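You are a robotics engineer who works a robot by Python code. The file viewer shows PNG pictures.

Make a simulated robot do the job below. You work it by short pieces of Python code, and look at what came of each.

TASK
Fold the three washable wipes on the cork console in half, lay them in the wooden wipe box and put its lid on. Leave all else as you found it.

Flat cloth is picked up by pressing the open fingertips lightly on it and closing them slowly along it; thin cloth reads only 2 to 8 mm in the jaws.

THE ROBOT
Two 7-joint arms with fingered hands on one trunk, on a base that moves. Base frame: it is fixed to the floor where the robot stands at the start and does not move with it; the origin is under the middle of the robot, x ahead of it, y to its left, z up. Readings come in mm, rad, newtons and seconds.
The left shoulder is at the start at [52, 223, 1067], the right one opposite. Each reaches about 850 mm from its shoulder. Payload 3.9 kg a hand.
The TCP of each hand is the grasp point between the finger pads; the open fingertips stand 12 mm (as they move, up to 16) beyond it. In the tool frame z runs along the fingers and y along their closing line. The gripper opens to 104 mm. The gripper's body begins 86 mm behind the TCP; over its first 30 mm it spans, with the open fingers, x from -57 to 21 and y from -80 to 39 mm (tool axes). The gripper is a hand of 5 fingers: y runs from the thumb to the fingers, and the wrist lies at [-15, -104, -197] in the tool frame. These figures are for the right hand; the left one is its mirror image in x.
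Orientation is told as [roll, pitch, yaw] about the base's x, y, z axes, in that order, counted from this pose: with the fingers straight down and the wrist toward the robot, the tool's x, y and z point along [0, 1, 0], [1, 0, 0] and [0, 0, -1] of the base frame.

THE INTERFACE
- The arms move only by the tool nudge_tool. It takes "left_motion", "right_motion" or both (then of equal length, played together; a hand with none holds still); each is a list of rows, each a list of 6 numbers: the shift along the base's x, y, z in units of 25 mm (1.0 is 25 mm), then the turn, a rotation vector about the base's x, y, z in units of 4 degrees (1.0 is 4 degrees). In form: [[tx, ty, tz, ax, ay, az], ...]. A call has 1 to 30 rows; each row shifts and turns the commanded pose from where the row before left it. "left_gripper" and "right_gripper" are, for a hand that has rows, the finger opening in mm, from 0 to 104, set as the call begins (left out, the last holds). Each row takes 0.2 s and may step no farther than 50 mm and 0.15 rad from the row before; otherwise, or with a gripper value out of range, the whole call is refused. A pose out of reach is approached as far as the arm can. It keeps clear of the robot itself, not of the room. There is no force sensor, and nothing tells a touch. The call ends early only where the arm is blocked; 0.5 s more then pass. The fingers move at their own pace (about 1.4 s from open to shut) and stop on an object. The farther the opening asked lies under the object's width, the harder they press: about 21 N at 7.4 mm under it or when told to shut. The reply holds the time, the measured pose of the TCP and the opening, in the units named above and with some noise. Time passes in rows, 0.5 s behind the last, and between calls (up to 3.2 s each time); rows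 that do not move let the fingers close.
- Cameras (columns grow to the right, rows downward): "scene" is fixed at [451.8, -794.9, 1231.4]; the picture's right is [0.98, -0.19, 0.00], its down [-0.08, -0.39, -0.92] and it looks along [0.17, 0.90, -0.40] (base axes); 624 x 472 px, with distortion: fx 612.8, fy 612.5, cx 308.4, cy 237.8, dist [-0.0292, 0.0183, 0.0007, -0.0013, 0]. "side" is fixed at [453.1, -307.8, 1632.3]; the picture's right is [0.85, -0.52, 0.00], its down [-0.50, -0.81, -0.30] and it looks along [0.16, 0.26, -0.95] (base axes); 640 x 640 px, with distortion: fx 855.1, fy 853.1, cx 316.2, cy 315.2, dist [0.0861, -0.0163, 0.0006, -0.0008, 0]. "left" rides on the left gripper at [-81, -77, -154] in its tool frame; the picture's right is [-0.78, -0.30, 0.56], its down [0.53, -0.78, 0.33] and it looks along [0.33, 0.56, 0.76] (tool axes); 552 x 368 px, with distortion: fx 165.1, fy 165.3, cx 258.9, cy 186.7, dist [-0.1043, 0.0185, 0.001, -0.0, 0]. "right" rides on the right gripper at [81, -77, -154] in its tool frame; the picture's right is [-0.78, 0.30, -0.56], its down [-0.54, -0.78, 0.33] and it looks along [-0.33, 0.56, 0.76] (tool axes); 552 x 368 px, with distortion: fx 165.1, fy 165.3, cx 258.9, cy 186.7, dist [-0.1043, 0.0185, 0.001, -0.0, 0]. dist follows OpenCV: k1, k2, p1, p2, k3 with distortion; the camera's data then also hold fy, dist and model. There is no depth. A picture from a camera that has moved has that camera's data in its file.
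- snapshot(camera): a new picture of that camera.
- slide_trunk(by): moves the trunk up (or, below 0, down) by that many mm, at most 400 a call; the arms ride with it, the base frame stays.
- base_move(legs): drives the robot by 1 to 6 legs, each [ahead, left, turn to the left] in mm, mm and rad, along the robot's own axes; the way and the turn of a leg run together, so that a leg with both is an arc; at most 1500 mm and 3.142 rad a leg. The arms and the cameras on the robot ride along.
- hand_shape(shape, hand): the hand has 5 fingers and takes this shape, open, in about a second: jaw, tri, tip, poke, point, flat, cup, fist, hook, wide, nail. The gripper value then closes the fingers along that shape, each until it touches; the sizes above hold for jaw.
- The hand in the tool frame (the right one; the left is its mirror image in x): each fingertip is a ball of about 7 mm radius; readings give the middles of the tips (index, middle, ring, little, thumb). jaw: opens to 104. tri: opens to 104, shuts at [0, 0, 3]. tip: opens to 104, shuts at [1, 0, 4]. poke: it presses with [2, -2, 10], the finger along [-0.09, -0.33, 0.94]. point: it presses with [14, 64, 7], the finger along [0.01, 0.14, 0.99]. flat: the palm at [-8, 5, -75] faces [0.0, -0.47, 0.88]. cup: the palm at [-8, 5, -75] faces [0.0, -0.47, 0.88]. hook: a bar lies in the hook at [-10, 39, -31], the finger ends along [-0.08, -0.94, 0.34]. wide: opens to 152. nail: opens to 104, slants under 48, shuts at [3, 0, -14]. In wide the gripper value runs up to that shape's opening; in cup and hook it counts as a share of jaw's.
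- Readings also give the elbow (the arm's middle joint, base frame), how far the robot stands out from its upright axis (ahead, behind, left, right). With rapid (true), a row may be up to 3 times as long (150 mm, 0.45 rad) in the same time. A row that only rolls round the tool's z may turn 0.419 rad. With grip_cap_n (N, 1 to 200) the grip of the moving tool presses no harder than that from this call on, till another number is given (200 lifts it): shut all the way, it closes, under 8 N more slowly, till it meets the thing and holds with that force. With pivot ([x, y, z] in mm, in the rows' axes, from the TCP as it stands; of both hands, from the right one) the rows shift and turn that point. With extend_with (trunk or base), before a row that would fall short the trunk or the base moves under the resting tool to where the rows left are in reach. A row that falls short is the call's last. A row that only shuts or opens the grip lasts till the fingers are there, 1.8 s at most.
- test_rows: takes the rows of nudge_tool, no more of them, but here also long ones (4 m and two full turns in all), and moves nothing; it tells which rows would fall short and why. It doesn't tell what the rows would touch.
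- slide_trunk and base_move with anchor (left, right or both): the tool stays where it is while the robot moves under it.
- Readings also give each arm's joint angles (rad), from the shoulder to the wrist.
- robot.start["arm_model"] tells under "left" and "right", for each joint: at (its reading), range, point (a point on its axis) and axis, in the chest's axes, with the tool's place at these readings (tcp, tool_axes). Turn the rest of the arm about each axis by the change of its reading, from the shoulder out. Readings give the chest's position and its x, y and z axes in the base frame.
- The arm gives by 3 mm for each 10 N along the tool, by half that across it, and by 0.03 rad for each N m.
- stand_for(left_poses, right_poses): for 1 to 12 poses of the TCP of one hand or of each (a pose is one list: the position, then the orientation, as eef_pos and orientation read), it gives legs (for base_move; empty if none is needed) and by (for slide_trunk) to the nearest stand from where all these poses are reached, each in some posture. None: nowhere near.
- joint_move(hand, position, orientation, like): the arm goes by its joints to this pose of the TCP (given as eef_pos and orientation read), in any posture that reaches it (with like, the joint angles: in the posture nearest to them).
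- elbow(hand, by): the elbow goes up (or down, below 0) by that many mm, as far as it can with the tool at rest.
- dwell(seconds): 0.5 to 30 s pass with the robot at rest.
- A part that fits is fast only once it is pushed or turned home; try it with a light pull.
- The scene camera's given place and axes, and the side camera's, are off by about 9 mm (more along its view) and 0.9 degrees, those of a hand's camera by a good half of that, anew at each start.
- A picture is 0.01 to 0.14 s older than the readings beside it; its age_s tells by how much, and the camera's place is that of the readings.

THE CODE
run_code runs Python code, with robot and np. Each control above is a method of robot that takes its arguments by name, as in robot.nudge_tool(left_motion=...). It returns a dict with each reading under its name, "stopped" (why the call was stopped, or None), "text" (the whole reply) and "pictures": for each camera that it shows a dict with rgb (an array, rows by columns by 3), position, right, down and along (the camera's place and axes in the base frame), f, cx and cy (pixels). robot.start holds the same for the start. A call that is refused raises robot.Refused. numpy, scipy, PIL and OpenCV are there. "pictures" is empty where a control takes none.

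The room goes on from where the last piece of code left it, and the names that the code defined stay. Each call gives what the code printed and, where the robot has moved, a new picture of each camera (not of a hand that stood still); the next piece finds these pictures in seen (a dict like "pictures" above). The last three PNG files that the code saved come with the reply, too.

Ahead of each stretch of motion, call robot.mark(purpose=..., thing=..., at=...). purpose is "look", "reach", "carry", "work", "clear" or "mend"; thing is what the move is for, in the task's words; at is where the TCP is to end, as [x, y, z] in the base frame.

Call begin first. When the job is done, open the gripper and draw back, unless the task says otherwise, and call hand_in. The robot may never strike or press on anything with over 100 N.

Request:
begin()

```text
The code runs in /workdir/runs/start0.
time: 0.0
left_eef_pos: [500.6, 28.9, 994.2]
left_orientation: [0.001, 0.001, 0.0]
left_opening: 103.7
left_shape: jaw
left_fingertips: [[-6.0, 58.2, 3.5], [10.2, 59.2, 4.0], [28.0, 60.1, -0.7], [43.2, 56.8, -19.3], [0.6, -59.2, 1.8]]
left_joint angles: [1.555, 0.283, -0.967, 1.876, 0.857, -2.011, 1.183]
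left_elbow: [368.5, 295.9, 1029.7]
right_eef_pos: [466.1, -387.8, 987.8]
right_orientation: [0.002, 0.001, 0.002]
right_opening: 103.4
right_shape: jaw
right_fingertips: [[5.8, 58.5, 3.4], [-11.3, 58.2, 3.9], [-28.4, 58.6, 0.5], [-43.0, 57.2, -19.3], [-0.1, -59.0, 2.0]]
right_joint angles: [0.065, 1.983, 0.202, 2.002, 1.641, -0.937, 0.602]
right_elbow: [82.6, -518.3, 1200.1]
trunk travel left (down, up): [-190.0, 202.0]
robot x, y, heading: [1.9, -0.3, 0.002]
stands out: [576.0, 419.0, 367.0, 601.0]
chest position: [13.5, -2.6, 1071.5]
chest axes: [[0.9892, 0.0002, -0.1466], [0.0, 1.0, 0.0017], [0.1466, -0.0016, 0.9892]]
at 0 s; pictures: scene, right, left, side
```

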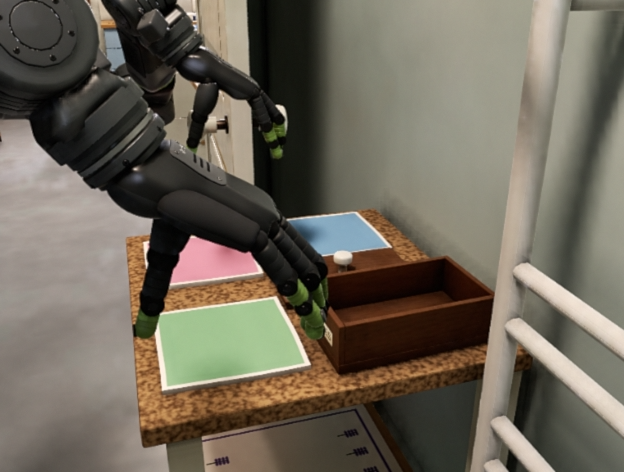

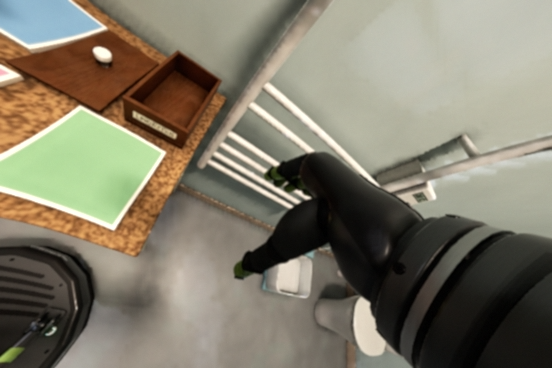

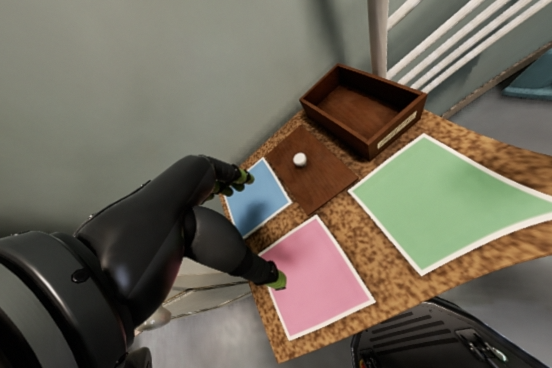

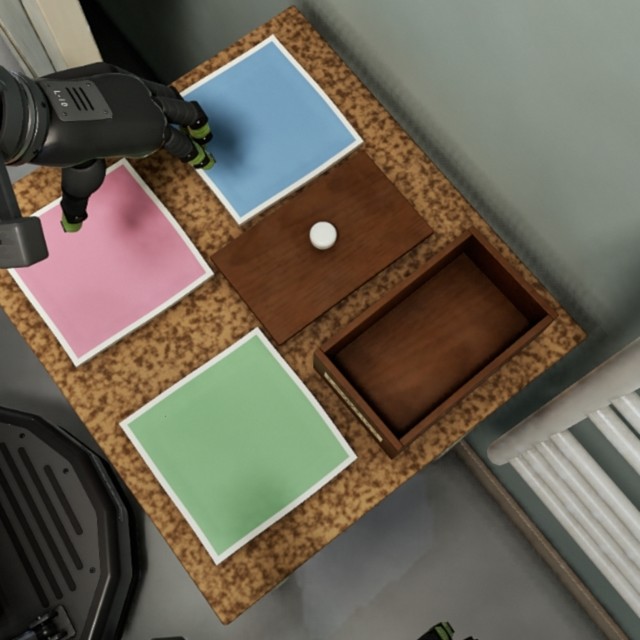

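```python
import numpy as np, cv2
from PIL import Image
s=robot.start
for k,v in s.items():
    if k=='pictures':
        for c,p in v.items(): print(c,{kk:(vv if kk!='rgb' else vv.shape) for kk,vv in p.items()})
    elif k!='text': print(k,v)
print([m for m in dir(robot) if not m.startswith('_')])
for c in ['scene','side','left']:
    im=Image.fromarray(s['pictures'][c]['rgb']); im.resize((im.width*2,im.height*2),Image.LANCZOS).save(f'{c}0.png')
```

```text
stopped None
time 0.0
left_eef_pos [500.6, 28.9, 994.2]
left_orientation [0.001, 0.001, 0.0]
left_opening 103.7
left_shape jaw
left_fingertips [[-6.0, 58.2, 3.5], [10.2, 59.2, 4.0], [28.0, 60.1, -0.7], [43.2, 56.8, -19.3], [0.6, -59.2, 1.8]]
left_joint angles [1.555, 0.283, -0.967, 1.876, 0.857, -2.011, 1.183]
left_elbow [368.5, 295.9, 1029.7]
right_eef_pos [466.1, -387.8, 987.8]
right_orientation [0.002, 0.001, 0.002]
right_opening 103.4
right_shape jaw
right_fingertips [[5.8, 58.5, 3.4], [-11.3, 58.2, 3.9], [-28.4, 58.6, 0.5], [-43.0, 57.2, -19.3], [-0.1, -59.0, 2.0]]
right_joint angles [0.065, 1.983, 0.202, 2.002, 1.641, -0.937, 0.602]
right_elbow [82.6, -518.3, 1200.1]
trunk travel left (down, up) [-190.0, 202.0]
robot x, y, heading [1.9, -0.3, 0.002]
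stands out [576.0, 419.0, 367.0, 601.0]
chest position [13.5, -2.6, 1071.5]
chest axes [[0.9892, 0.0002, -0.1466], [0.0, 1.0, 0.0017], [0.1466, -0.0016, 0.9892]]
scene {'position': array([ 451.8, -794.9, 1231.4]), 'right': array([ 0.9823, -0.1872,  0.    ]), 'down': array([-0.0752, -0.3949, -0.9156]), 'along': array([ 0.1714,  0.8995, -0.402 ]), 'f': 612.8, 'cx': 308.4, 'cy': 237.8, 'fy': 612.5, 'dist': array([-0.0292,  0.0183,  0.0007, -0.0013,  0.    ]), 'model': 'radial', 'age_s': 0.089, 'rgb': (472, 624, 3)}
right {'position': array([ 389. , -304.1, 1141.6]), 'right': array([ 0.2967, -0.7772,  0.555 ]), 'down': array([-0.7772, -0.5341, -0.3326]), 'along': array([ 0.5549, -0.3327, -0.7625]), 'f': 165.1, 'cx': 258.9, 'cy': 186.7, 'fy': 165.3, 'dist': array([-0.1043,  0.0185,  0.001 , -0.    ,  0.    ]), 'model': 'radial', 'age_s': 0.103, 'rgb': (368, 552, 3)}
left {'position': array([ 422.4,  -51.2, 1150.2]), 'right': array([-0.2943, -0.7765, -0.5572]), 'down': array([-0.7783,  0.533 , -0.332 ]), 'along': array([ 0.5548,  0.3359, -0.7612]), 'f': 165.1, 'cx': 258.9, 'cy': 186.7, 'fy': 165.3, 'dist': array([-0.1043,  0.0185,  0.001 , -0.    ,  0.    ]), 'model': 'radial', 'age_s': 0.096, 'rgb': (368, 552, 3)}
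side {'position': array([ 453.1, -307.8, 1632.3]), 'right': array([ 0.8525, -0.5228,  0.    ]), 'down': array([-0.4984, -0.8126, -0.3021]), 'along': array([ 0.1579,  0.2575, -0.9533]), 'f': 855.1, 'cx': 316.2, 'cy': 315.2, 'fy': 853.1, 'dist': array([ 0.0861, -0.0163,  0.0006, -0.0008,  0.    ]), 'model': 'radial', 'age_s': 0.107, 'rgb': (640, 640, 3)}
arm_model {'left': {'at': [1.55596, 0.28205, -0.96621, 1.87693, 0.85678, -2.01062, 1.18333], 'range': [[-1.15192, 2.96706], [-0.40143, 2.56563], [-2.56563, 2.56563], [0.03491, 2.51327], [-2.86234, 2.86234], [-2.00713, 2.00713], [-3.00197, 3.00197]], 'point': [[38.4, 155.3, 0.2], [38.5, 224.8, 0.1], [132.9, 252.1, -1.2], [357.8, 300.1, 7.1], [371.4, 219.7, 62.9], [358.2, 47.7, 174.8], [397.4, 47.6, 136.2]], 'axis': [[-0.0002, -1.0, 0.0016], [0.0134, 0.0016, 0.9999], [-0.9604, -0.2781, 0.0134], [0.147, -0.5473, -0.8239], [0.0639, 0.8365, -0.5442], [-0.6496, -0.3791, -0.659], [-0.7127, 0.0018, 0.7015]], 'slides': [False, False, False, False, False, False, False], 'tcp': [490.5, 32.3, -4.9], 'tool_axes': [[0.0003, 1.0, -0.0022], [0.9891, 0.0, 0.147], [0.147, -0.0023, -0.9891]]}, 'right': {'at': [0.06405, 1.98234, 0.20263, 2.00207, 1.64043, -0.93794, 0.60127], 'range': [[-1.15192, 2.96706], [-0.40143, 2.56563], [-2.56563, 2.56563], [0.03491, 2.51327], [-2.86234, 2.86234], [-2.00713, 2.00713], [-3.00197, 3.00197]], 'point': [[38.4, -151.8, 0.7], [38.4, -221.3, 0.8], [35.8, -311.3, 40.2], [49.0, -519.7, 137.0], [142.6, -491.5, 152.0], [325.2, -397.7, 163.9], [364.4, -397.8, 125.3]], 'axis': [[-0.0002, -1.0, 0.0016], [-0.9979, 0.0001, -0.0654], [-0.0264, -0.9159, 0.4006], [-0.2594, 0.3933, 0.8821], [0.888, 0.4561, 0.0578], [0.3967, -0.8238, 0.405], [0.7126, -0.0017, -0.7016]], 'slides': [False, False, False, False, False, False, False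], 'tcp': [457.4, -383.2, -15.9], 'tool_axes': [[0.0002, 1.0, -0.0023], [0.9892, 0.0001, 0.1469], [0.1469, -0.0023, -0.9892]]}}
['Refused', 'start']
at 0 s; pictures: scene0.png, side0.png, left0.png
```

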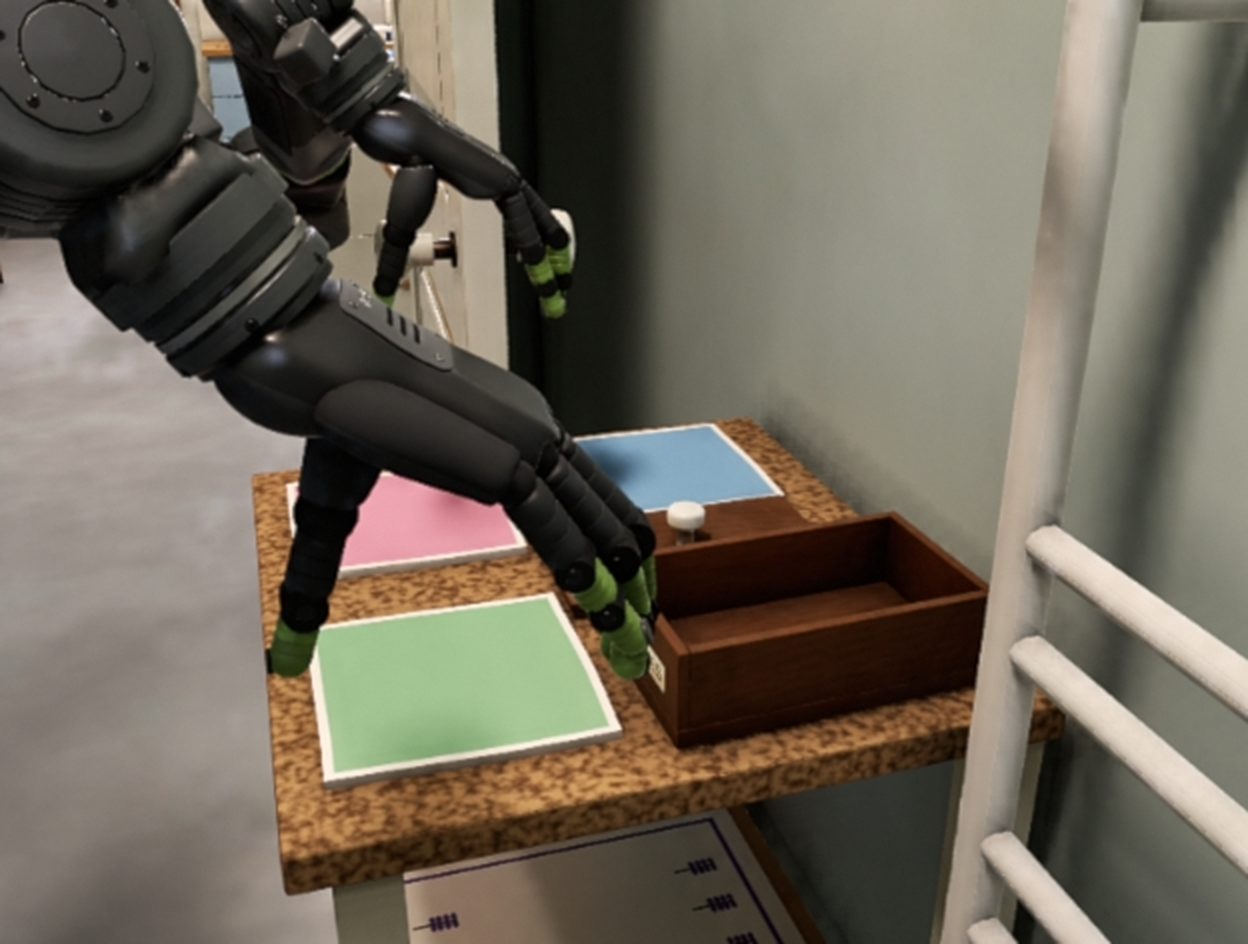

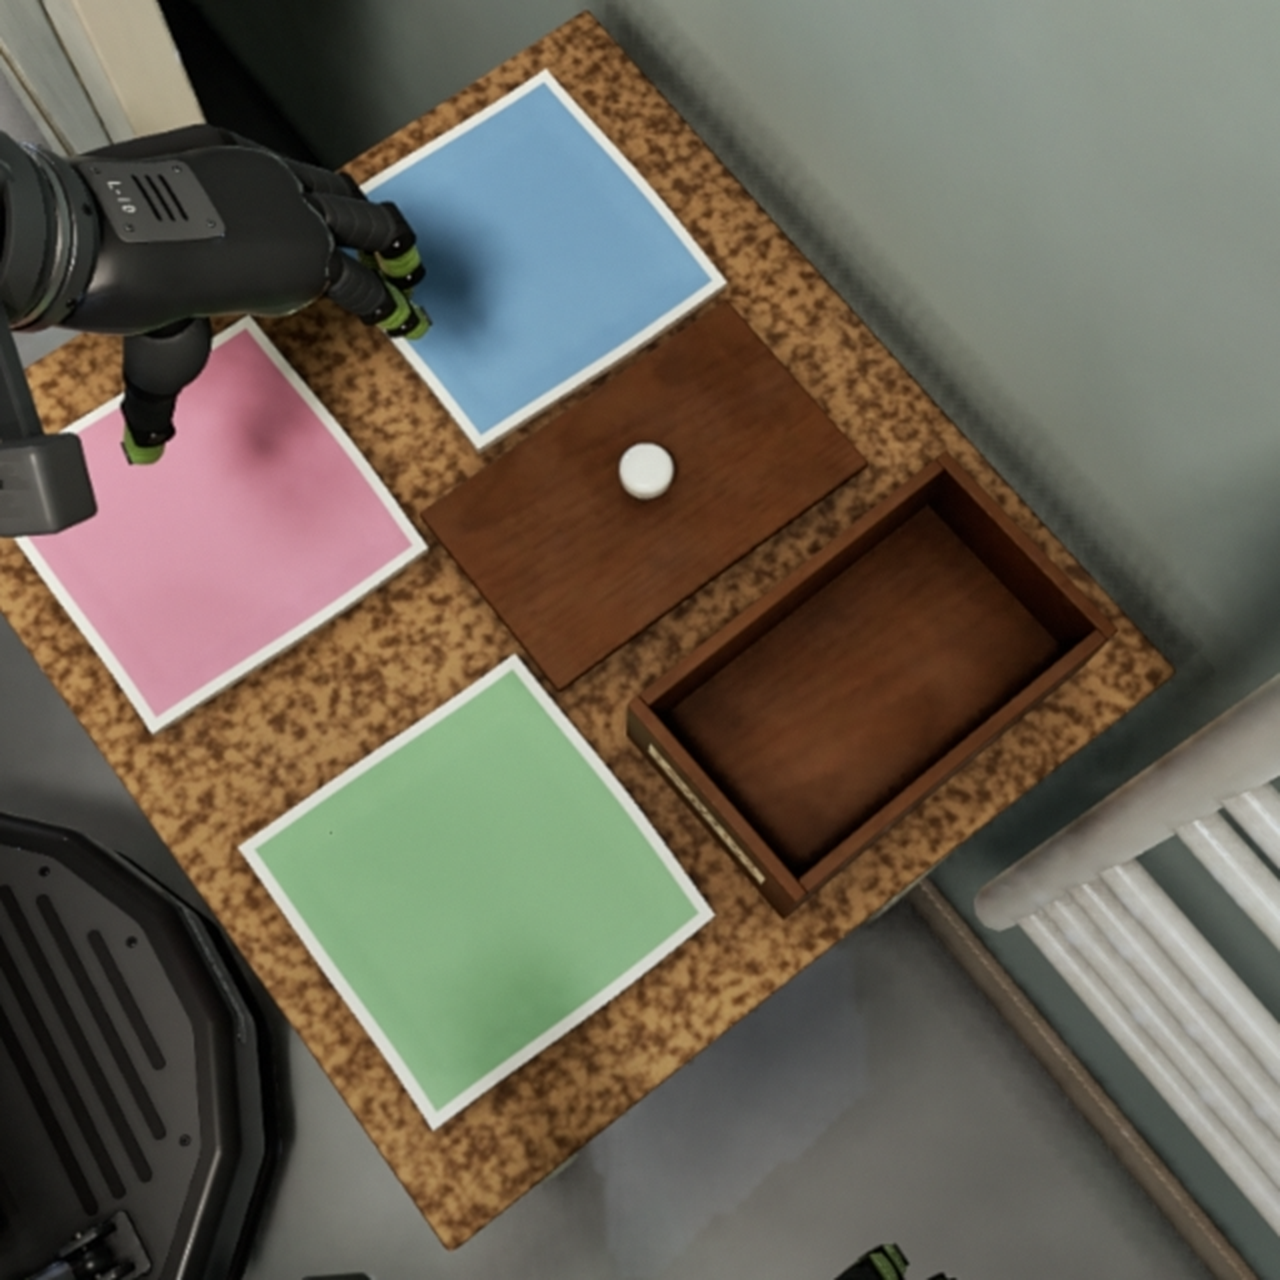

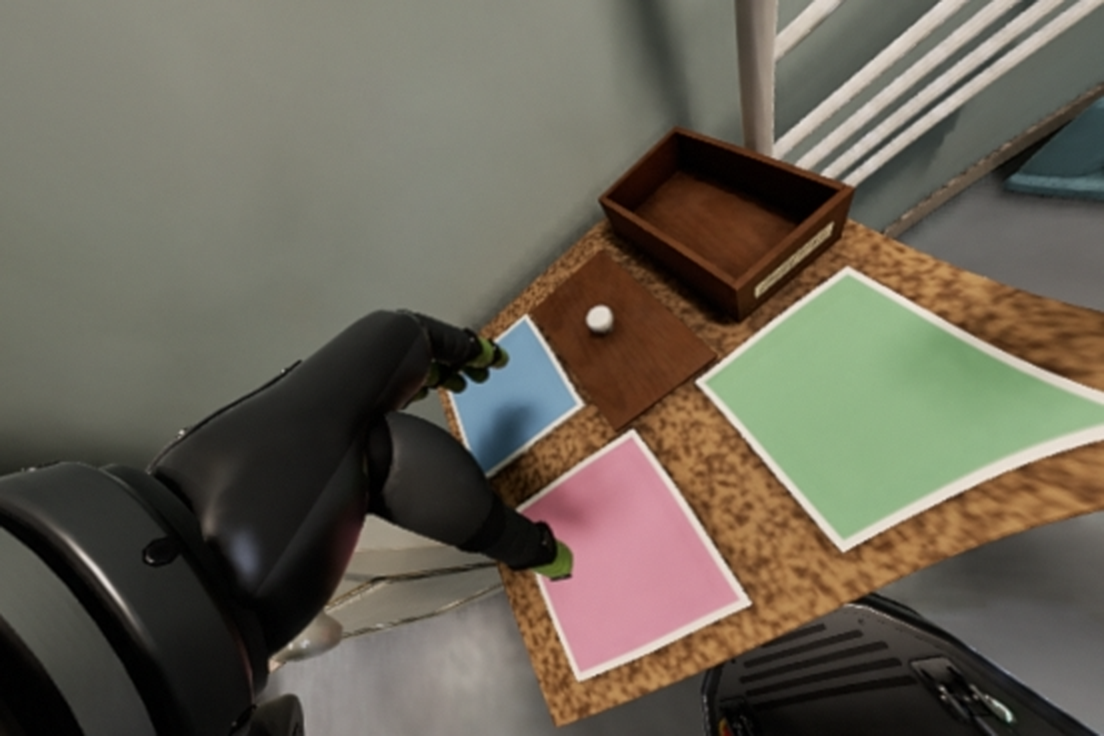

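```python
def Kd(p): return np.array([[p['f'],0,p['cx']],[0,p['fy'],p['cy']],[0,0,1.]]), np.array(p['dist'],float)
def Rm(p):
    R=np.array([p['right'],p['down'],p['along']],float)
    u,_,vt=np.linalg.svd(R); return u@vt
def proj(p,X):
    X=np.atleast_2d(np.array(X,float)); K,d=Kd(p)
    Xc=(X-p['position'])@Rm(p).T
    x=Xc[:,0]/Xc[:,2]; y=Xc[:,1]/Xc[:,2]; r2=x*x+y*y
    k1,k2,p1,p2,k3=d
    f=1+k1*r2+k2*r2**2+k3*r2**3
    xd=x*f+2*p1*x*y+p2*(r2+2*x*x); yd=y*f+p1*(r2+2*y*y)+2*p2*x*y
    return np.c_[xd*K[0,0]+K[0,2],yd*K[1,1]+K[1,2]]
def ray(p,uv):
    K,d=Kd(p)
    n=cv2.undistortPointsIter(np.array(uv,float).reshape(-1,1,2),K,d,None,None,(cv2.TERM_CRITERIA_COUNT|cv2.TERM_CRITERIA_EPS,200,1e-10)).reshape(-1,2)
    v=np.c_[n,np.ones(len(n))]@Rm(p); return v/np.linalg.norm(v,axis=1)[:,None]
def onz(p,uv,z):
    v=ray(p,uv); t=(z-p['position'][2])/v[:,2]; return p['position']+v*t[:,None]
def tri(obs):
    A=np.zeros((3,3)); b=np.zeros(3)
    for p,uv in obs:
        v=ray(p,uv)[0]; M=np.eye(3)-np.outer(v,v); A+=M; b+=M@p['position']
    X=np.linalg.solve(A,b); return X,[np.round(proj(p,X)[0]-uv,1) for p,uv in obs]
def crop(p,box,k,name,grid=20,gain=1.0,pts=None):
    rgb=p['rgb'] if isinstance(p,dict) else p
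    x0,y0,x1,y1=box
    a=np.clip(rgb.astype(float),0,255)
    if gain!=1: a=255*(a/255)**(1/gain)
    im=cv2.resize(a[y0:y1,x0:x1].astype(np.uint8),None,fx=k,fy=k,interpolation=cv2.INTER_CUBIC)
    im=np.ascontiguousarray(im)
    if grid:
        for x in range((x0//grid+1)*grid,x1,grid):
            X=int((x-x0+.5)*k); cv2.line(im,(X,0),(X,8),(255,255,0),1); cv2.putText(im,str(x),(X-12,20),0,.35,(255,255,0),1)
        for y in range((y0//grid+1)*grid,y1,grid):
            Y=int((y-y0+.5)*k); cv2.line(im,(0,Y),(8,Y),(255,255,0),1); cv2.putText(im,str(y),(10,Y+4),0,.35,(255,255,0),1)
    if pts is not None:
        for u,v in pts:
            cv2.circle(im,(int((u-x0+.5)*k),int((v-y0+.5)*k)),3,(255,0,0),-1)
    Image.fromarray(im).save(name); return im
def snap(c,n=1):
    ps=[robot.snapshot(camera=c)['pictures'][c] for i in range(n)]
    p=dict(ps[-1]); p['rgb']=np.mean([q['rgb'].astype(float) for q in ps],0).round().astype(np.uint8)
    for k in ['position','right','down','along']: p[k]=np.mean([q[k] for q in ps],0)
    return p
P0={c:snap(c,4) for c in ['scene','side','left','right']}
for c in P0: print(c,P0[c]['position'],P0[c]['along'])
crop(P0['scene'],(110,190,560,460),3,'a.png',gain=1.3)
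crop(P0['right'],(0,0,240,270),5,'b.png',gain=1.3)
crop(P0['left'],(200,50,552,368),4,'c.png',gain=1.3);
```

```text
scene [ 451.8 -794.9 1231.4] [ 0.1714  0.8995 -0.402 ]
side [ 453.1 -307.8 1632.3] [ 0.1579  0.2575 -0.9533]
left [ 422.4  -51.2 1150.2] [ 0.5548  0.3359 -0.7612]
right [ 389.  -304.1 1141.6] [ 0.5549 -0.3327 -0.7625]
at 0 s; pictures: a.png, b.png, c.png
```

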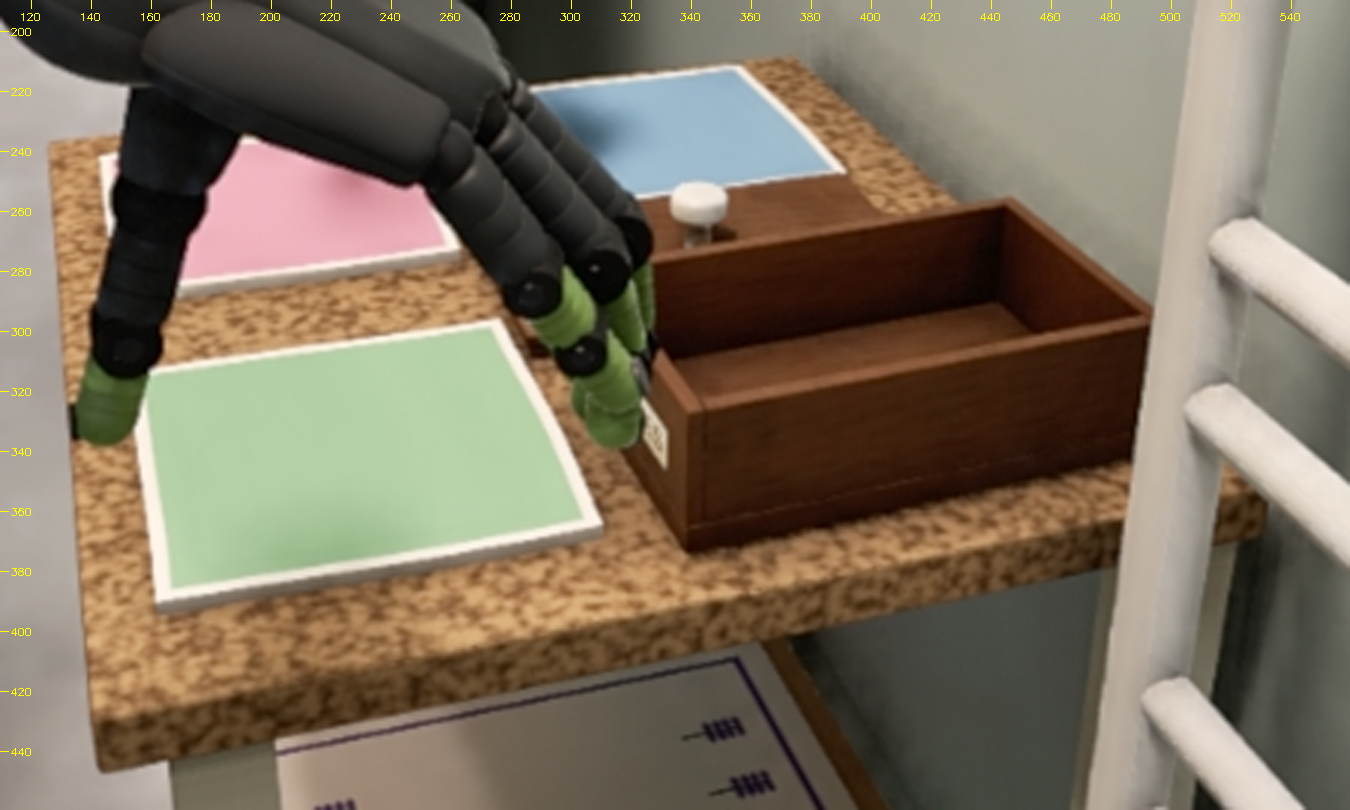

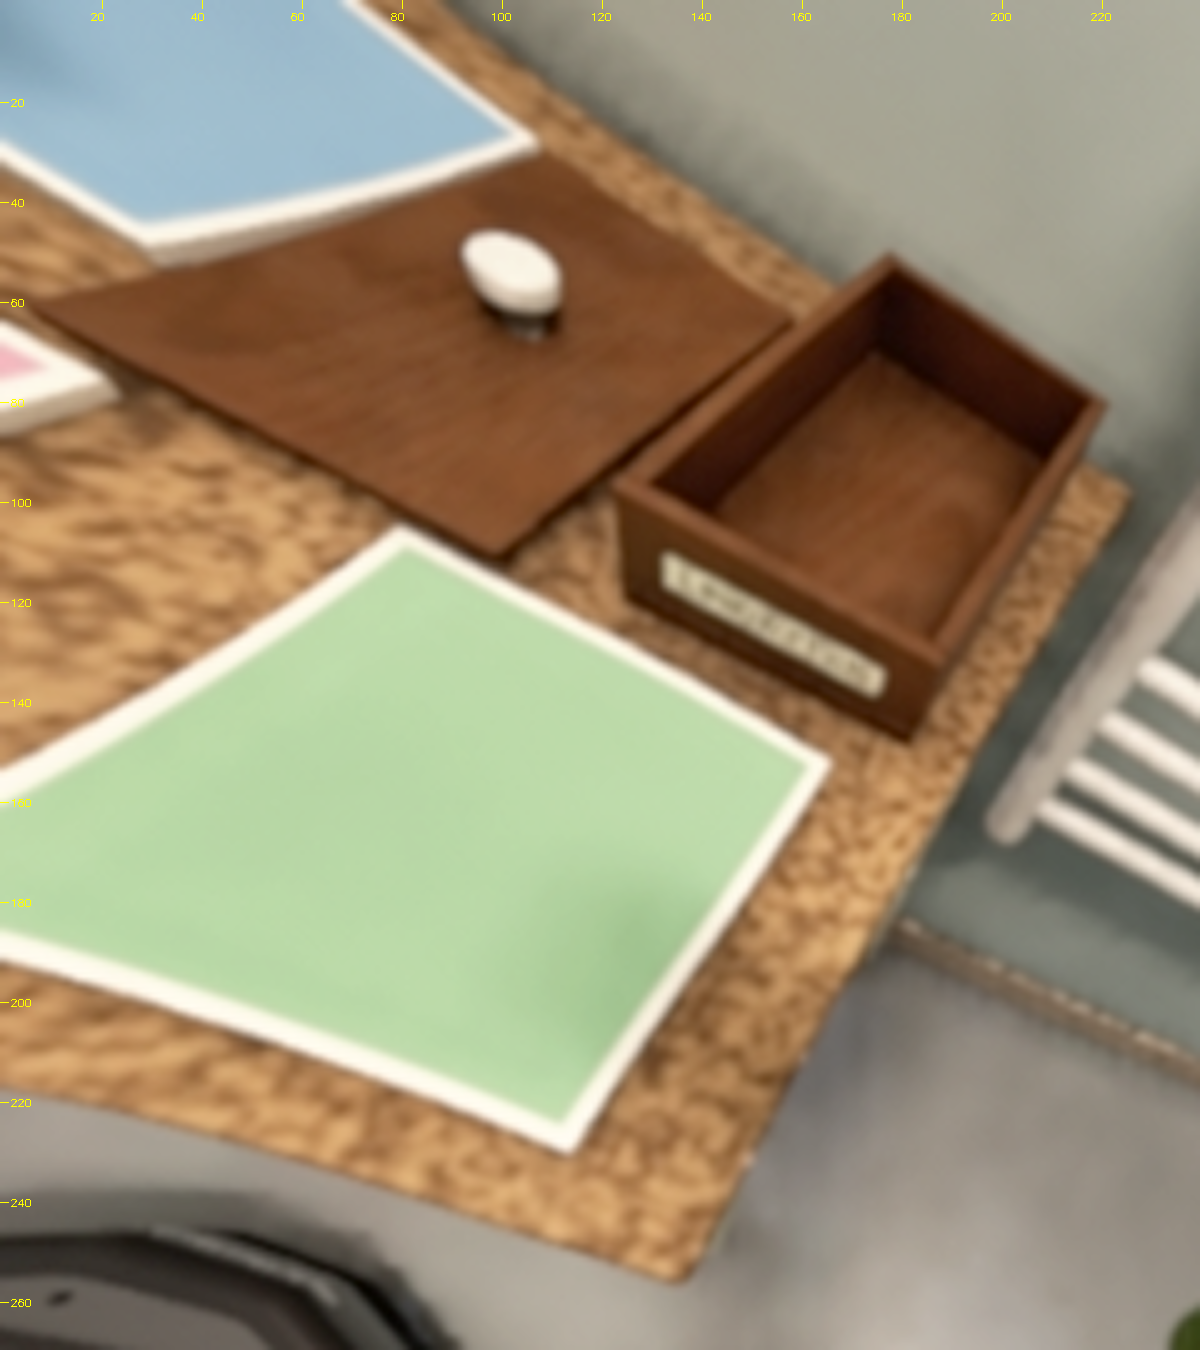

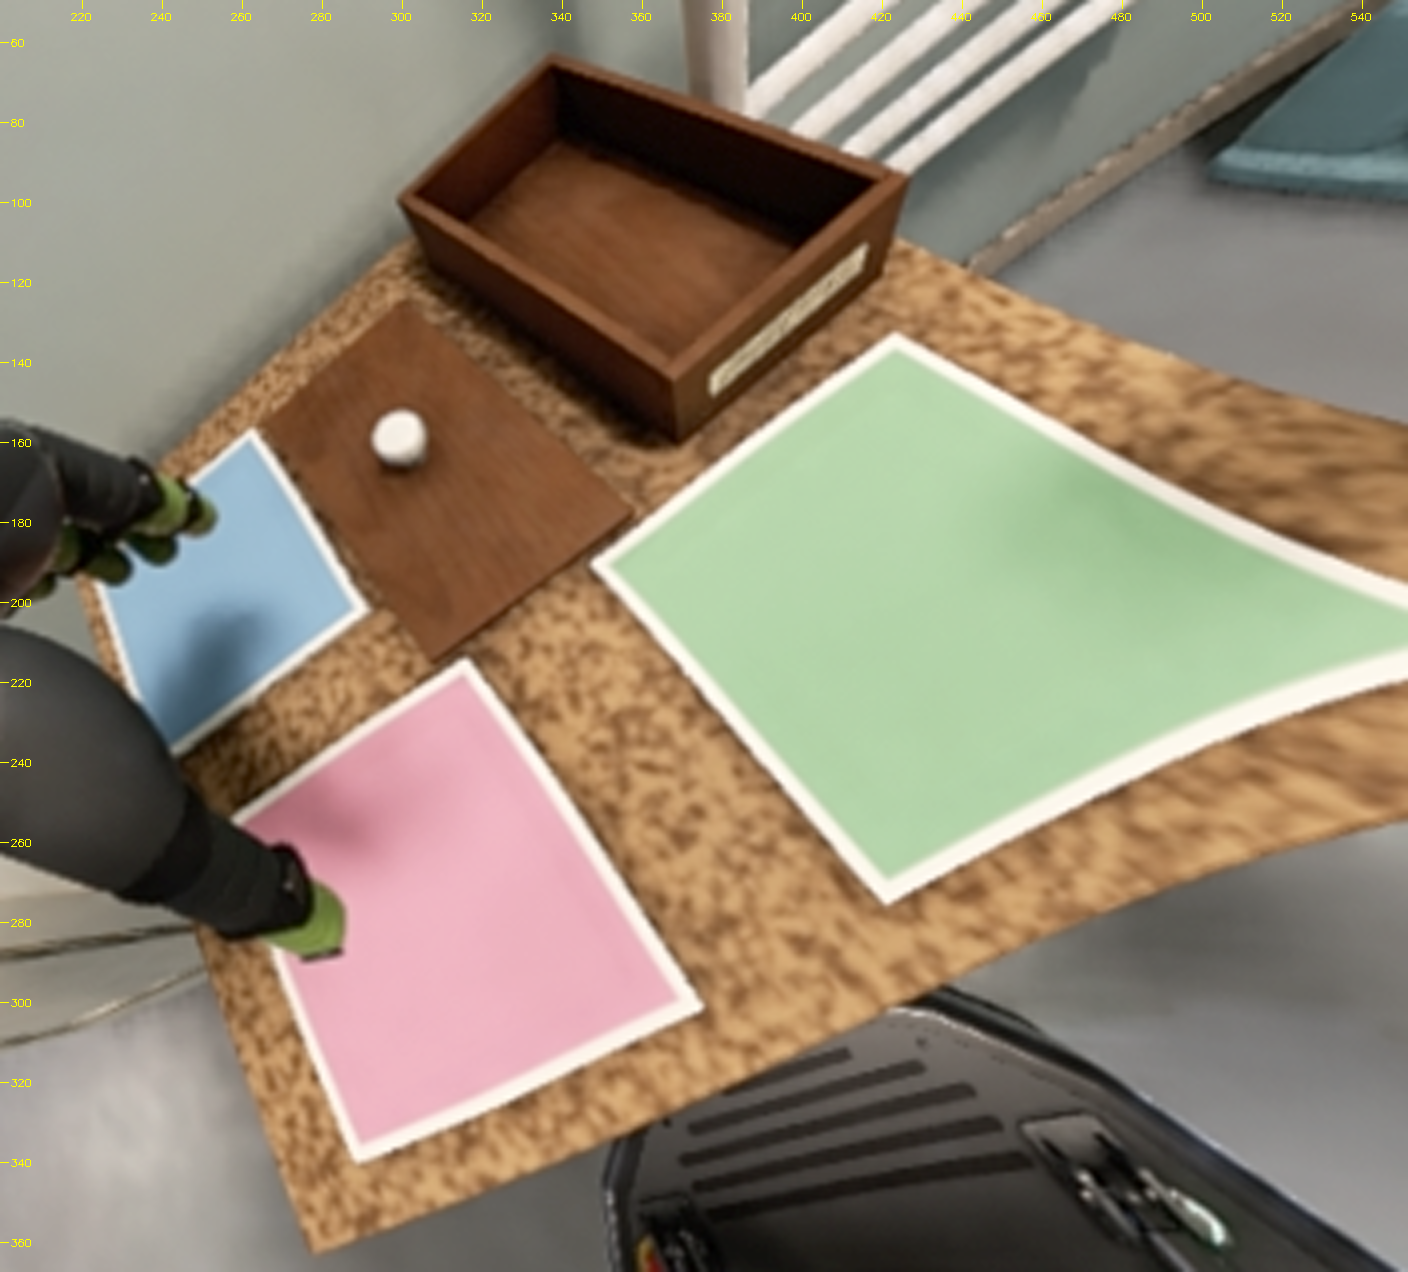

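```python
from scipy.optimize import least_squares
from scipy.spatial.transform import Rotation as Rot
def cv(d,x0,y0,k): return {n:np.array([x0+u/k-.5,y0+v/k-.5]) for n,(u,v) in d.items()}
O={}
O['scene']=cv(dict(g_ll=(156,600),g_hl=(602,521),g_hh=(499,319),b_hh=(740,66),b_hl=(846,171),p_lh=(100,155),knob=(698,193),x_ll=(692,408),x_hh=(1008,198),xb_ll=(687,551),t_ll=(93,718),t_lh=(50,144),t_hh=(793,57)),110,190,3)
O['right']=cv(dict(g_hh=(400,525),g_hl=(832,762),g_ll=(571,1154),b_hl=(543,143),b_ll=(148,246),knob=(511,265),x_lh=(615,484),x_ll=(942,668),x_hh=(890,254),x_hl=(1108,404),xb_ll=(909,742),l_ll=(497,553),l_lh=(20,303),t_ll=(686,1283),t_hl=(1133,490)),0,0,5)
O['left']=cv(dict(g_hh=(590,565),g_hl=(896,332),g_lh=(886,905),p_hl=(467,658),p_ll=(703,1008),p_lh=(357,1162),b_hl=(253,429),b_ll=(370,609),knob=(398,435),x_hh=(398,200),x_hl=(552,54),x_ll=(909,177),x_lh=(674,375),l_ll=(634,513),l_lh=(432,660),l_hl=(405,298),t_lh=(314,1254)),200,50,4)
O['side']=cv(dict(g_lh=(239,848),g_hh=(515,654),g_hl=(714,913),g_ll=(435,1129),p_ll=(153,730),p_hl=(427,546),b_hh=(546,69),b_hl=(727,283),b_ll=(479,447),knob=(646,469),x_lh=(630,701),x_hh=(944,454),x_hl=(1116,633),x_ll=(803,898),xb_ll=(786,917),l_lh=(423,514),l_ll=(559,688),l_hl=(868,463),t_ll=(451,1249),t_hl=(1174,671),t_hh=(587,10)),0,0,2)
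names=sorted({n for o in O.values() for n in o if sum(n in q for q in O.values())>1})
X0=np.array([tri([(P0[c],O[c][n]) for c in O if n in O[c]])[0] for n in names])
cams=list(O)
def adj(p,d):
    q=dict(p); R=Rot.from_rotvec(d[3:]).as_matrix()
    q['position']=p['position']+d[:3]
    for k in ['right','down','along']: q[k]=R@p[k]
    return q
def res(v):
    D=v[:24].reshape(4,6); X=v[24:].reshape(-1,3); r=[]
    for i,c in enumerate(cams):
        q=adj(P0[c],D[i]); s=1 if c in('scene','side') else .55
        r+=list(D[i,:3]/(5.5*s))+list(D[i,3:]/(np.radians(.55)*s))
        for j,n in enumerate(names):
            if n in O[c]: r+=list((proj(q,X[j])[0]-O[c][n])/.5)
    I=lambda n:X[names.index(n)]
    for grp in (['t_ll','t_lh','t_hh','t_hl','xb_ll'],['x_ll','x_lh','x_hh','x_hl'],[n for n in names if n[0] in 'gbp'],['l_ll','l_lh','l_hl']):
        z=np.array([I(n)[2] for n in grp]); r+=list((z-z.mean())/.7)
    return np.array(r)
sol=least_squares(res,np.r_[np.zeros(24),X0.ravel()],loss='soft_l1',x_scale='jac')
D=sol.x[:24].reshape(4,6); X=dict(zip(names,sol.x[24:].reshape(-1,3)))
for c,d in zip(cams,D): print(c,d[:3].round(1),np.degrees(d[3:]).round(2))
for n,x0 in zip(names,X0): print(n,X[n].round(1),x0.round(1))
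print(np.sqrt(np.mean(sol.fun**2)))
cov=np.linalg.inv(sol.jac.T@sol.jac); print(np.sqrt(np.diag(cov))[24:].reshape(-1,3).mean(0))
CD=dict(zip(cams,D))
```

```text
scene [-0.3 11.3 -5.5] [0.19 0.39 0.31]
right [-5.8 -3.9  2.5] [-0.09  0.01  0.29]
left [ 3.6  0.3 -2.5] [ 0.06 -0.09 -0.7 ]
side [1.6 2.2 5.4] [-0.56 -0.31  0.26]
b_hh [717.2 203.1 832.3] [723.4 209.8 826.5]
b_hl [732.8  42.8 832.6] [738.4  47.2 827.8]
b_ll [575.1  28.6 832.6] [572.9  28.2 836.4]
g_hh [535.7 -75.5 832.3] [538.  -73.1 829.5]
g_hl [ 552.  -233.9  832.5] [ 553.7 -232.8  830.9]
g_lh [376.8 -91.1 832.3] [374.4 -90.2 847.1]
g_ll [ 393.5 -249.9  832.3] [ 395.  -244.   822.8]
knob [634.  -36.4 865.7] [637.7 -33.4 862. ]
l_hl [737.4 -82.6 839.3] [729.8 -80.2 843.8]
l_lh [531.6   9.4 839.6] [530.1   9.6 842.8]
l_ll [ 544.3 -103.5  839. ] [ 541.8 -102.7  844.1]
p_hl [526.2  -4.4 832.6] [519.9  -4.9 843.9]
p_lh [351.9 139.2 832.8] [352.  137.9 832.6]
p_ll [368.  -19.4 832.6] [367.  -22.9 856.8]
t_hh [757.7 228.  825.8] [764.4 234.7 819.9]
t_hl [ 809.2 -248.6  826. ] [ 794.8 -247.4  839.9]
t_lh [321.2 178.9 826. ] [321.3 177.  825.7]
t_ll [ 374.8 -297.4  824.9] [ 375.6 -291.9  813.6]
x_hh [ 754.  -110.6  887. ] [ 758.8 -108.6  883.7]
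x_hl [ 770.9 -224.4  887.1] [ 764.8 -221.1  891. ]
x_lh [ 563.3 -138.1  887.7] [ 560.  -137.9  894.4]
x_ll [ 580.8 -252.4  887.3] [ 582.3 -251.3  885.6]
xb_ll [ 580.3 -251.7  827.2] [ 584.2 -248.   822.9]
0.7339487483227858
[4.83835465 3.75504763 5.73643155]
at 0 s; pictures: none, as the robot has not moved
```

```python
C={c:adj(P0[c],CD[c]) for c in P0}
def ortho(p,z,x0=300,x1=840,y0=-330,y1=260,k=2,name=None,grid=50):
    xs=np.arange(x1,x0,-1/k); ys=np.arange(y1,y0,-1/k)
    XX,YY=np.meshgrid(xs,ys,indexing='ij')
    uv=proj(p,np.c_[XX.ravel(),YY.ravel(),np.full(XX.size,z)]).reshape(*XX.shape,2).astype(np.float32)
    im=cv2.remap(p['rgb'],uv[...,0],uv[...,1],cv2.INTER_CUBIC)
    if grid:
        for x in range((int(x0)//grid+1)*grid,int(x1),grid):
            r=int((x1-x)*k); cv2.line(im,(0,r),(12,r),(255,255,0),1); cv2.putText(im,str(x),(14,r+4),0,.4,(255,255,0),1)
        for y in range((int(y0)//grid+1)*grid,int(y1),grid):
            c=int((y1-y)*k); cv2.line(im,(c,0),(c,12),(255,255,0),1); cv2.putText(im,str(y),(c-14,24),0,.4,(255,255,0),1)
    if name: Image.fromarray(im).save(name)
    return im
ortho(C['side'],832,name='a.png')
# ladder foot
print('ladder foot',tri([(C['side'],np.array([497,455.])),(C['right'],np.array([201,164.]))]))
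print('post ray scene',onz(C['scene'],[[515,300]],950), ray(C['scene'],[[515,300]]), ray(C['left'],[[378,50]]))
print('base front',tri([(C['side'],np.array([36,435.5])),(C['left'],np.array([430,310.]))]))
yaw=np.radians(-84)
poses=[[464,-235,838,0,0,yaw],[457,-90,845,0,0,yaw],[447,-5,838,0,0,yaw],[432,140,845,0,0,yaw],[654,45,838,0,0,yaw],[639,190,845,0,0,yaw],[667,-181,845,0,0,np.radians(-81.6)],[667,-181,940,0,0,np.radians(-81.6)],[634,-36,860,0,0,yaw]]
print(robot.stand_for(left_poses=poses)['text'])
for p in poses: print(p,robot.stand_for(left_poses=[p])['text'])
```

```text
ladder foot (array([ 733.00219936, -297.01849995,  570.84793449]), [array([-0.8, -1.1]), array([0.4, 0.2])])
post ray scene [[ 723.43886624 -338.3719661   950.        ]] [[ 0.46075467  0.75439937 -0.46753259]] [[ 0.6489148  -0.5088825  -0.56563962]]
base front (array([325.88200602, -70.37085482, 844.85167786]), [array([19.6, -5. ]), array([ 9.6, 18.3])])
legs: [[150.0, -75.0, 0.0]]
by: 0.0
[464, -235, 838, 0, 0, np.float64(-1.4660765716752369)] legs: [[75.0, 0.0, 0.0]]
by: 0.0
[457, -90, 845, 0, 0, np.float64(-1.4660765716752369)] legs: []
by: 0.0
[447, -5, 838, 0, 0, np.float64(-1.4660765716752369)] legs: []
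by: 0.0
[432, 140, 845, 0, 0, np.float64(-1.4660765716752369)] legs: []
by: 0.0
[654, 45, 838, 0, 0, np.float64(-1.4660765716752369)] legs: [[75.0, 0.0, 0.0]]
by: -100.0
[639, 190, 845, 0, 0, np.float64(-1.4660765716752369)] legs: [[75.0, 0.0, 0.0]]
by: -100.0
[667, -181, 845, 0, 0, np.float64(-1.424188669627373)] legs: [[150.0, -75.0, 0.0]]
by: -100.0
[667, -181, 940, 0, 0, np.float64(-1.424188669627373)] legs: [[150.0, -75.0, 0.0]]
by: -100.0
[634, -36, 860, 0, 0, np.float64(-1.4660765716752369)] legs: [[75.0, 0.0, 0.0]]
by: -100.0
at 0 s; pictures: scene, side, a.png
```

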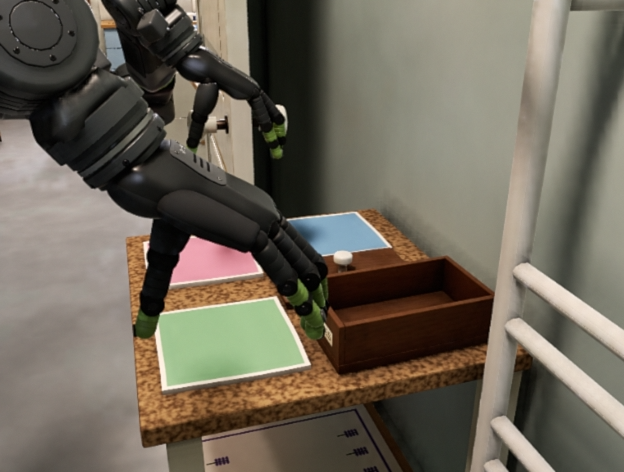

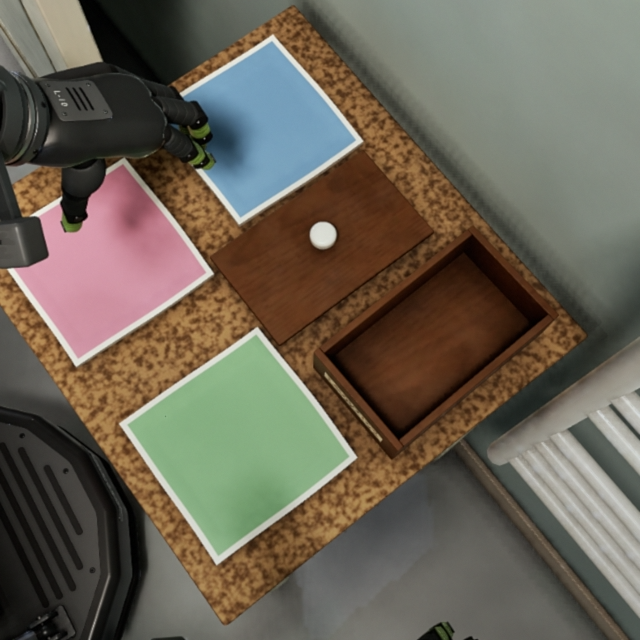

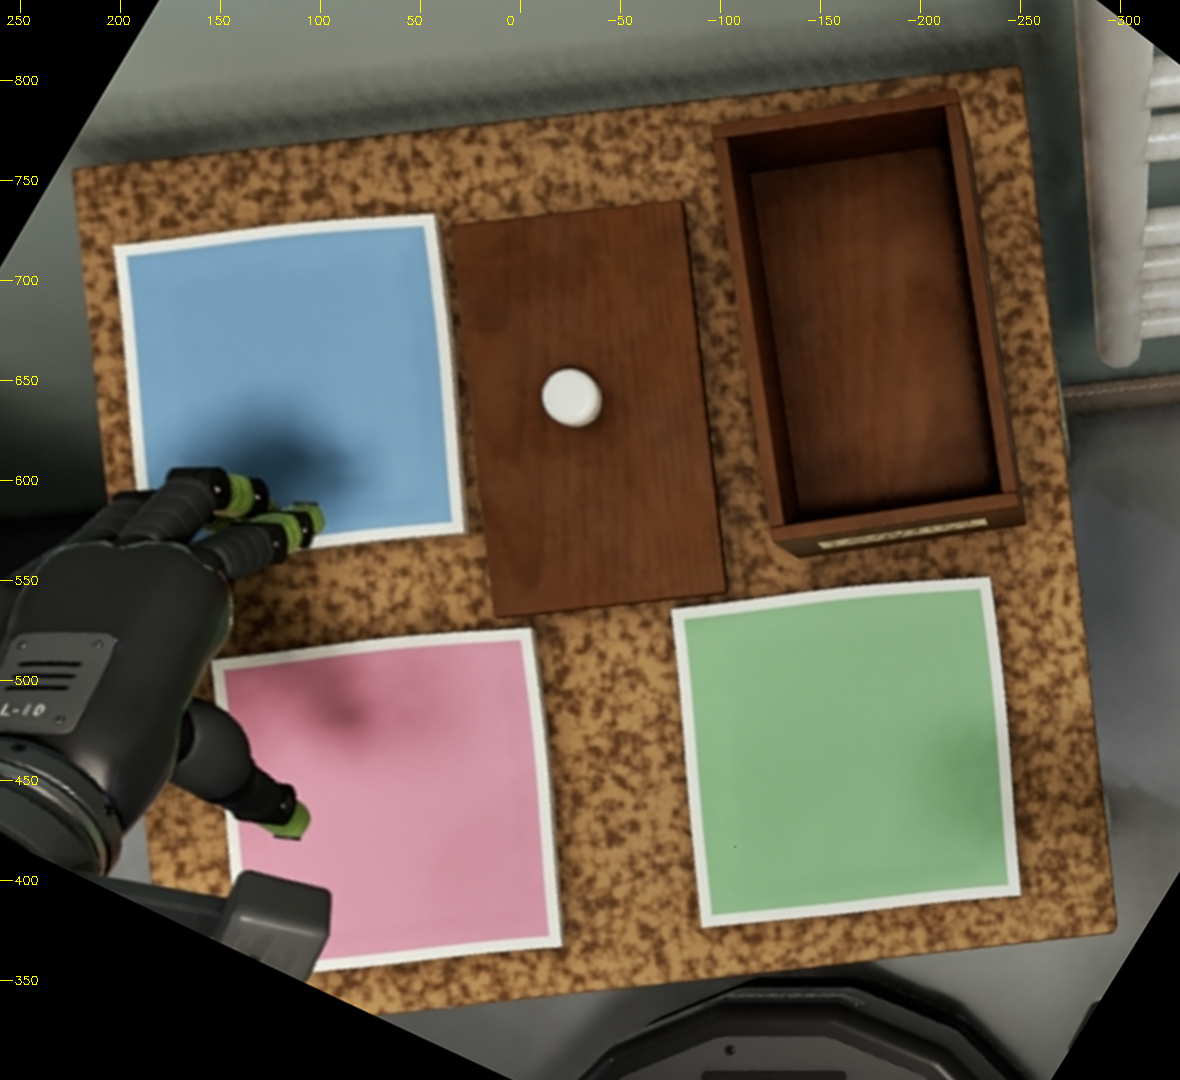

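```python
sd=adj(snap('side',10),CD['side']); sc=adj(snap('scene',10),CD['scene'])
im=ortho(sd,832,360,580,-270,-50,k=5,grid=20)
g=im.astype(float); 
Image.fromarray(im).save('a.png')
e=np.clip((g-np.array([110,150,105]))*4+20,0,255).astype(np.uint8); Image.fromarray(e).save('b.png')
crop(sc,(145,285,325,405),7,'c.png',gain=1.0);

AM=robot.start['arm_model']
def fk(h,q):
    m=AM[h]; R=np.eye(3); t=np.zeros(3); pts=[]
    for i in range(7):
        a=np.array(m['axis'][i]); a=a/np.linalg.norm(a); p=np.array(m['point'][i])
        pts.append(R@p+t)
        Ri=Rot.from_rotvec(a*(q[i]-m['at'][i])).as_matrix()
        t=R@(p-Ri@p)+t; R=R@Ri
    return R@np.array(m['tcp'])+t, R@np.array(m['tool_axes']).T, np.array(pts)
R0=np.array([[0,1,0],[1,0,0],[0,0,-1.]]).T
def ori2R(o): return Rot.from_euler('xyz',o).as_matrix()@R0
def R2ori(R): return Rot.from_matrix(R@R0.T).as_euler('xyz')
def ik(h,pos,R,cp,cR,q0=None):
    m=AM[h]; lo,hi=np.array(m['range']).T
    q0=np.clip(m['at'] if q0 is None else q0,lo+.02,hi-.02)
    pc=cR.T@(np.array(pos)-cp); Rc=cR.T@R
    def f(q):
        p,r,_=fk(h,q); return np.r_[p-pc,200*Rot.from_matrix(r@Rc.T).as_rotvec(),0.5*(q-q0)]
    s=least_squares(f,q0,bounds=(lo+.01,hi-.01))
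    return s.x,np.linalg.norm(s.fun[:6]),(cR@fk(h,s.x)[2].T).T+cp
cp0=np.array(s['chest position']); cR0=np.array(s['chest axes']).T
def chest_for(dx,dy,th):
    Rz=Rot.from_euler('z',th).as_matrix(); return Rz@cp0+np.array([dx,dy,0]),Rz@cR0
for st in [(0,0,0),(50,0,0),(50,-100,0),(0,0,-.5),(40,0,-.5),(30,-50,-.5),(30,-50,-.35),(30,0,-.7)]:
    cp,cR=chest_for(*st); print(st,[round(ik('left',p[:3],ori2R(p[3:]),cp,cR)[1]) for p in poses])
```

```text
(0, 0, 0) [0, 0, 0, 0, 0, 0, 36, 38, 0]
(50, 0, 0) [0, 0, 0, 0, 0, 0, 6, 8, 0]
(50, -100, 0) [0, 0, 0, 0, 0, 0, 0, 0, 0]
(0, 0, -0.5) [0, 0, 0, 0, 0, 0, 0, 0, 0]
(40, 0, -0.5) [0, 0, 0, 0, 0, 0, 0, 0, 0]
(30, -50, -0.5) [0, 0, 0, 0, 0, 0, 0, 0, 0]
(30, -50, -0.35) [0, 0, 0, 0, 0, 0, 0, 0, 0]
(30, 0, -0.7) [0, 0, 0, 0, 0, 0, 0, 0, 0]
at 0 s; pictures: a.png, b.png, c.png
```

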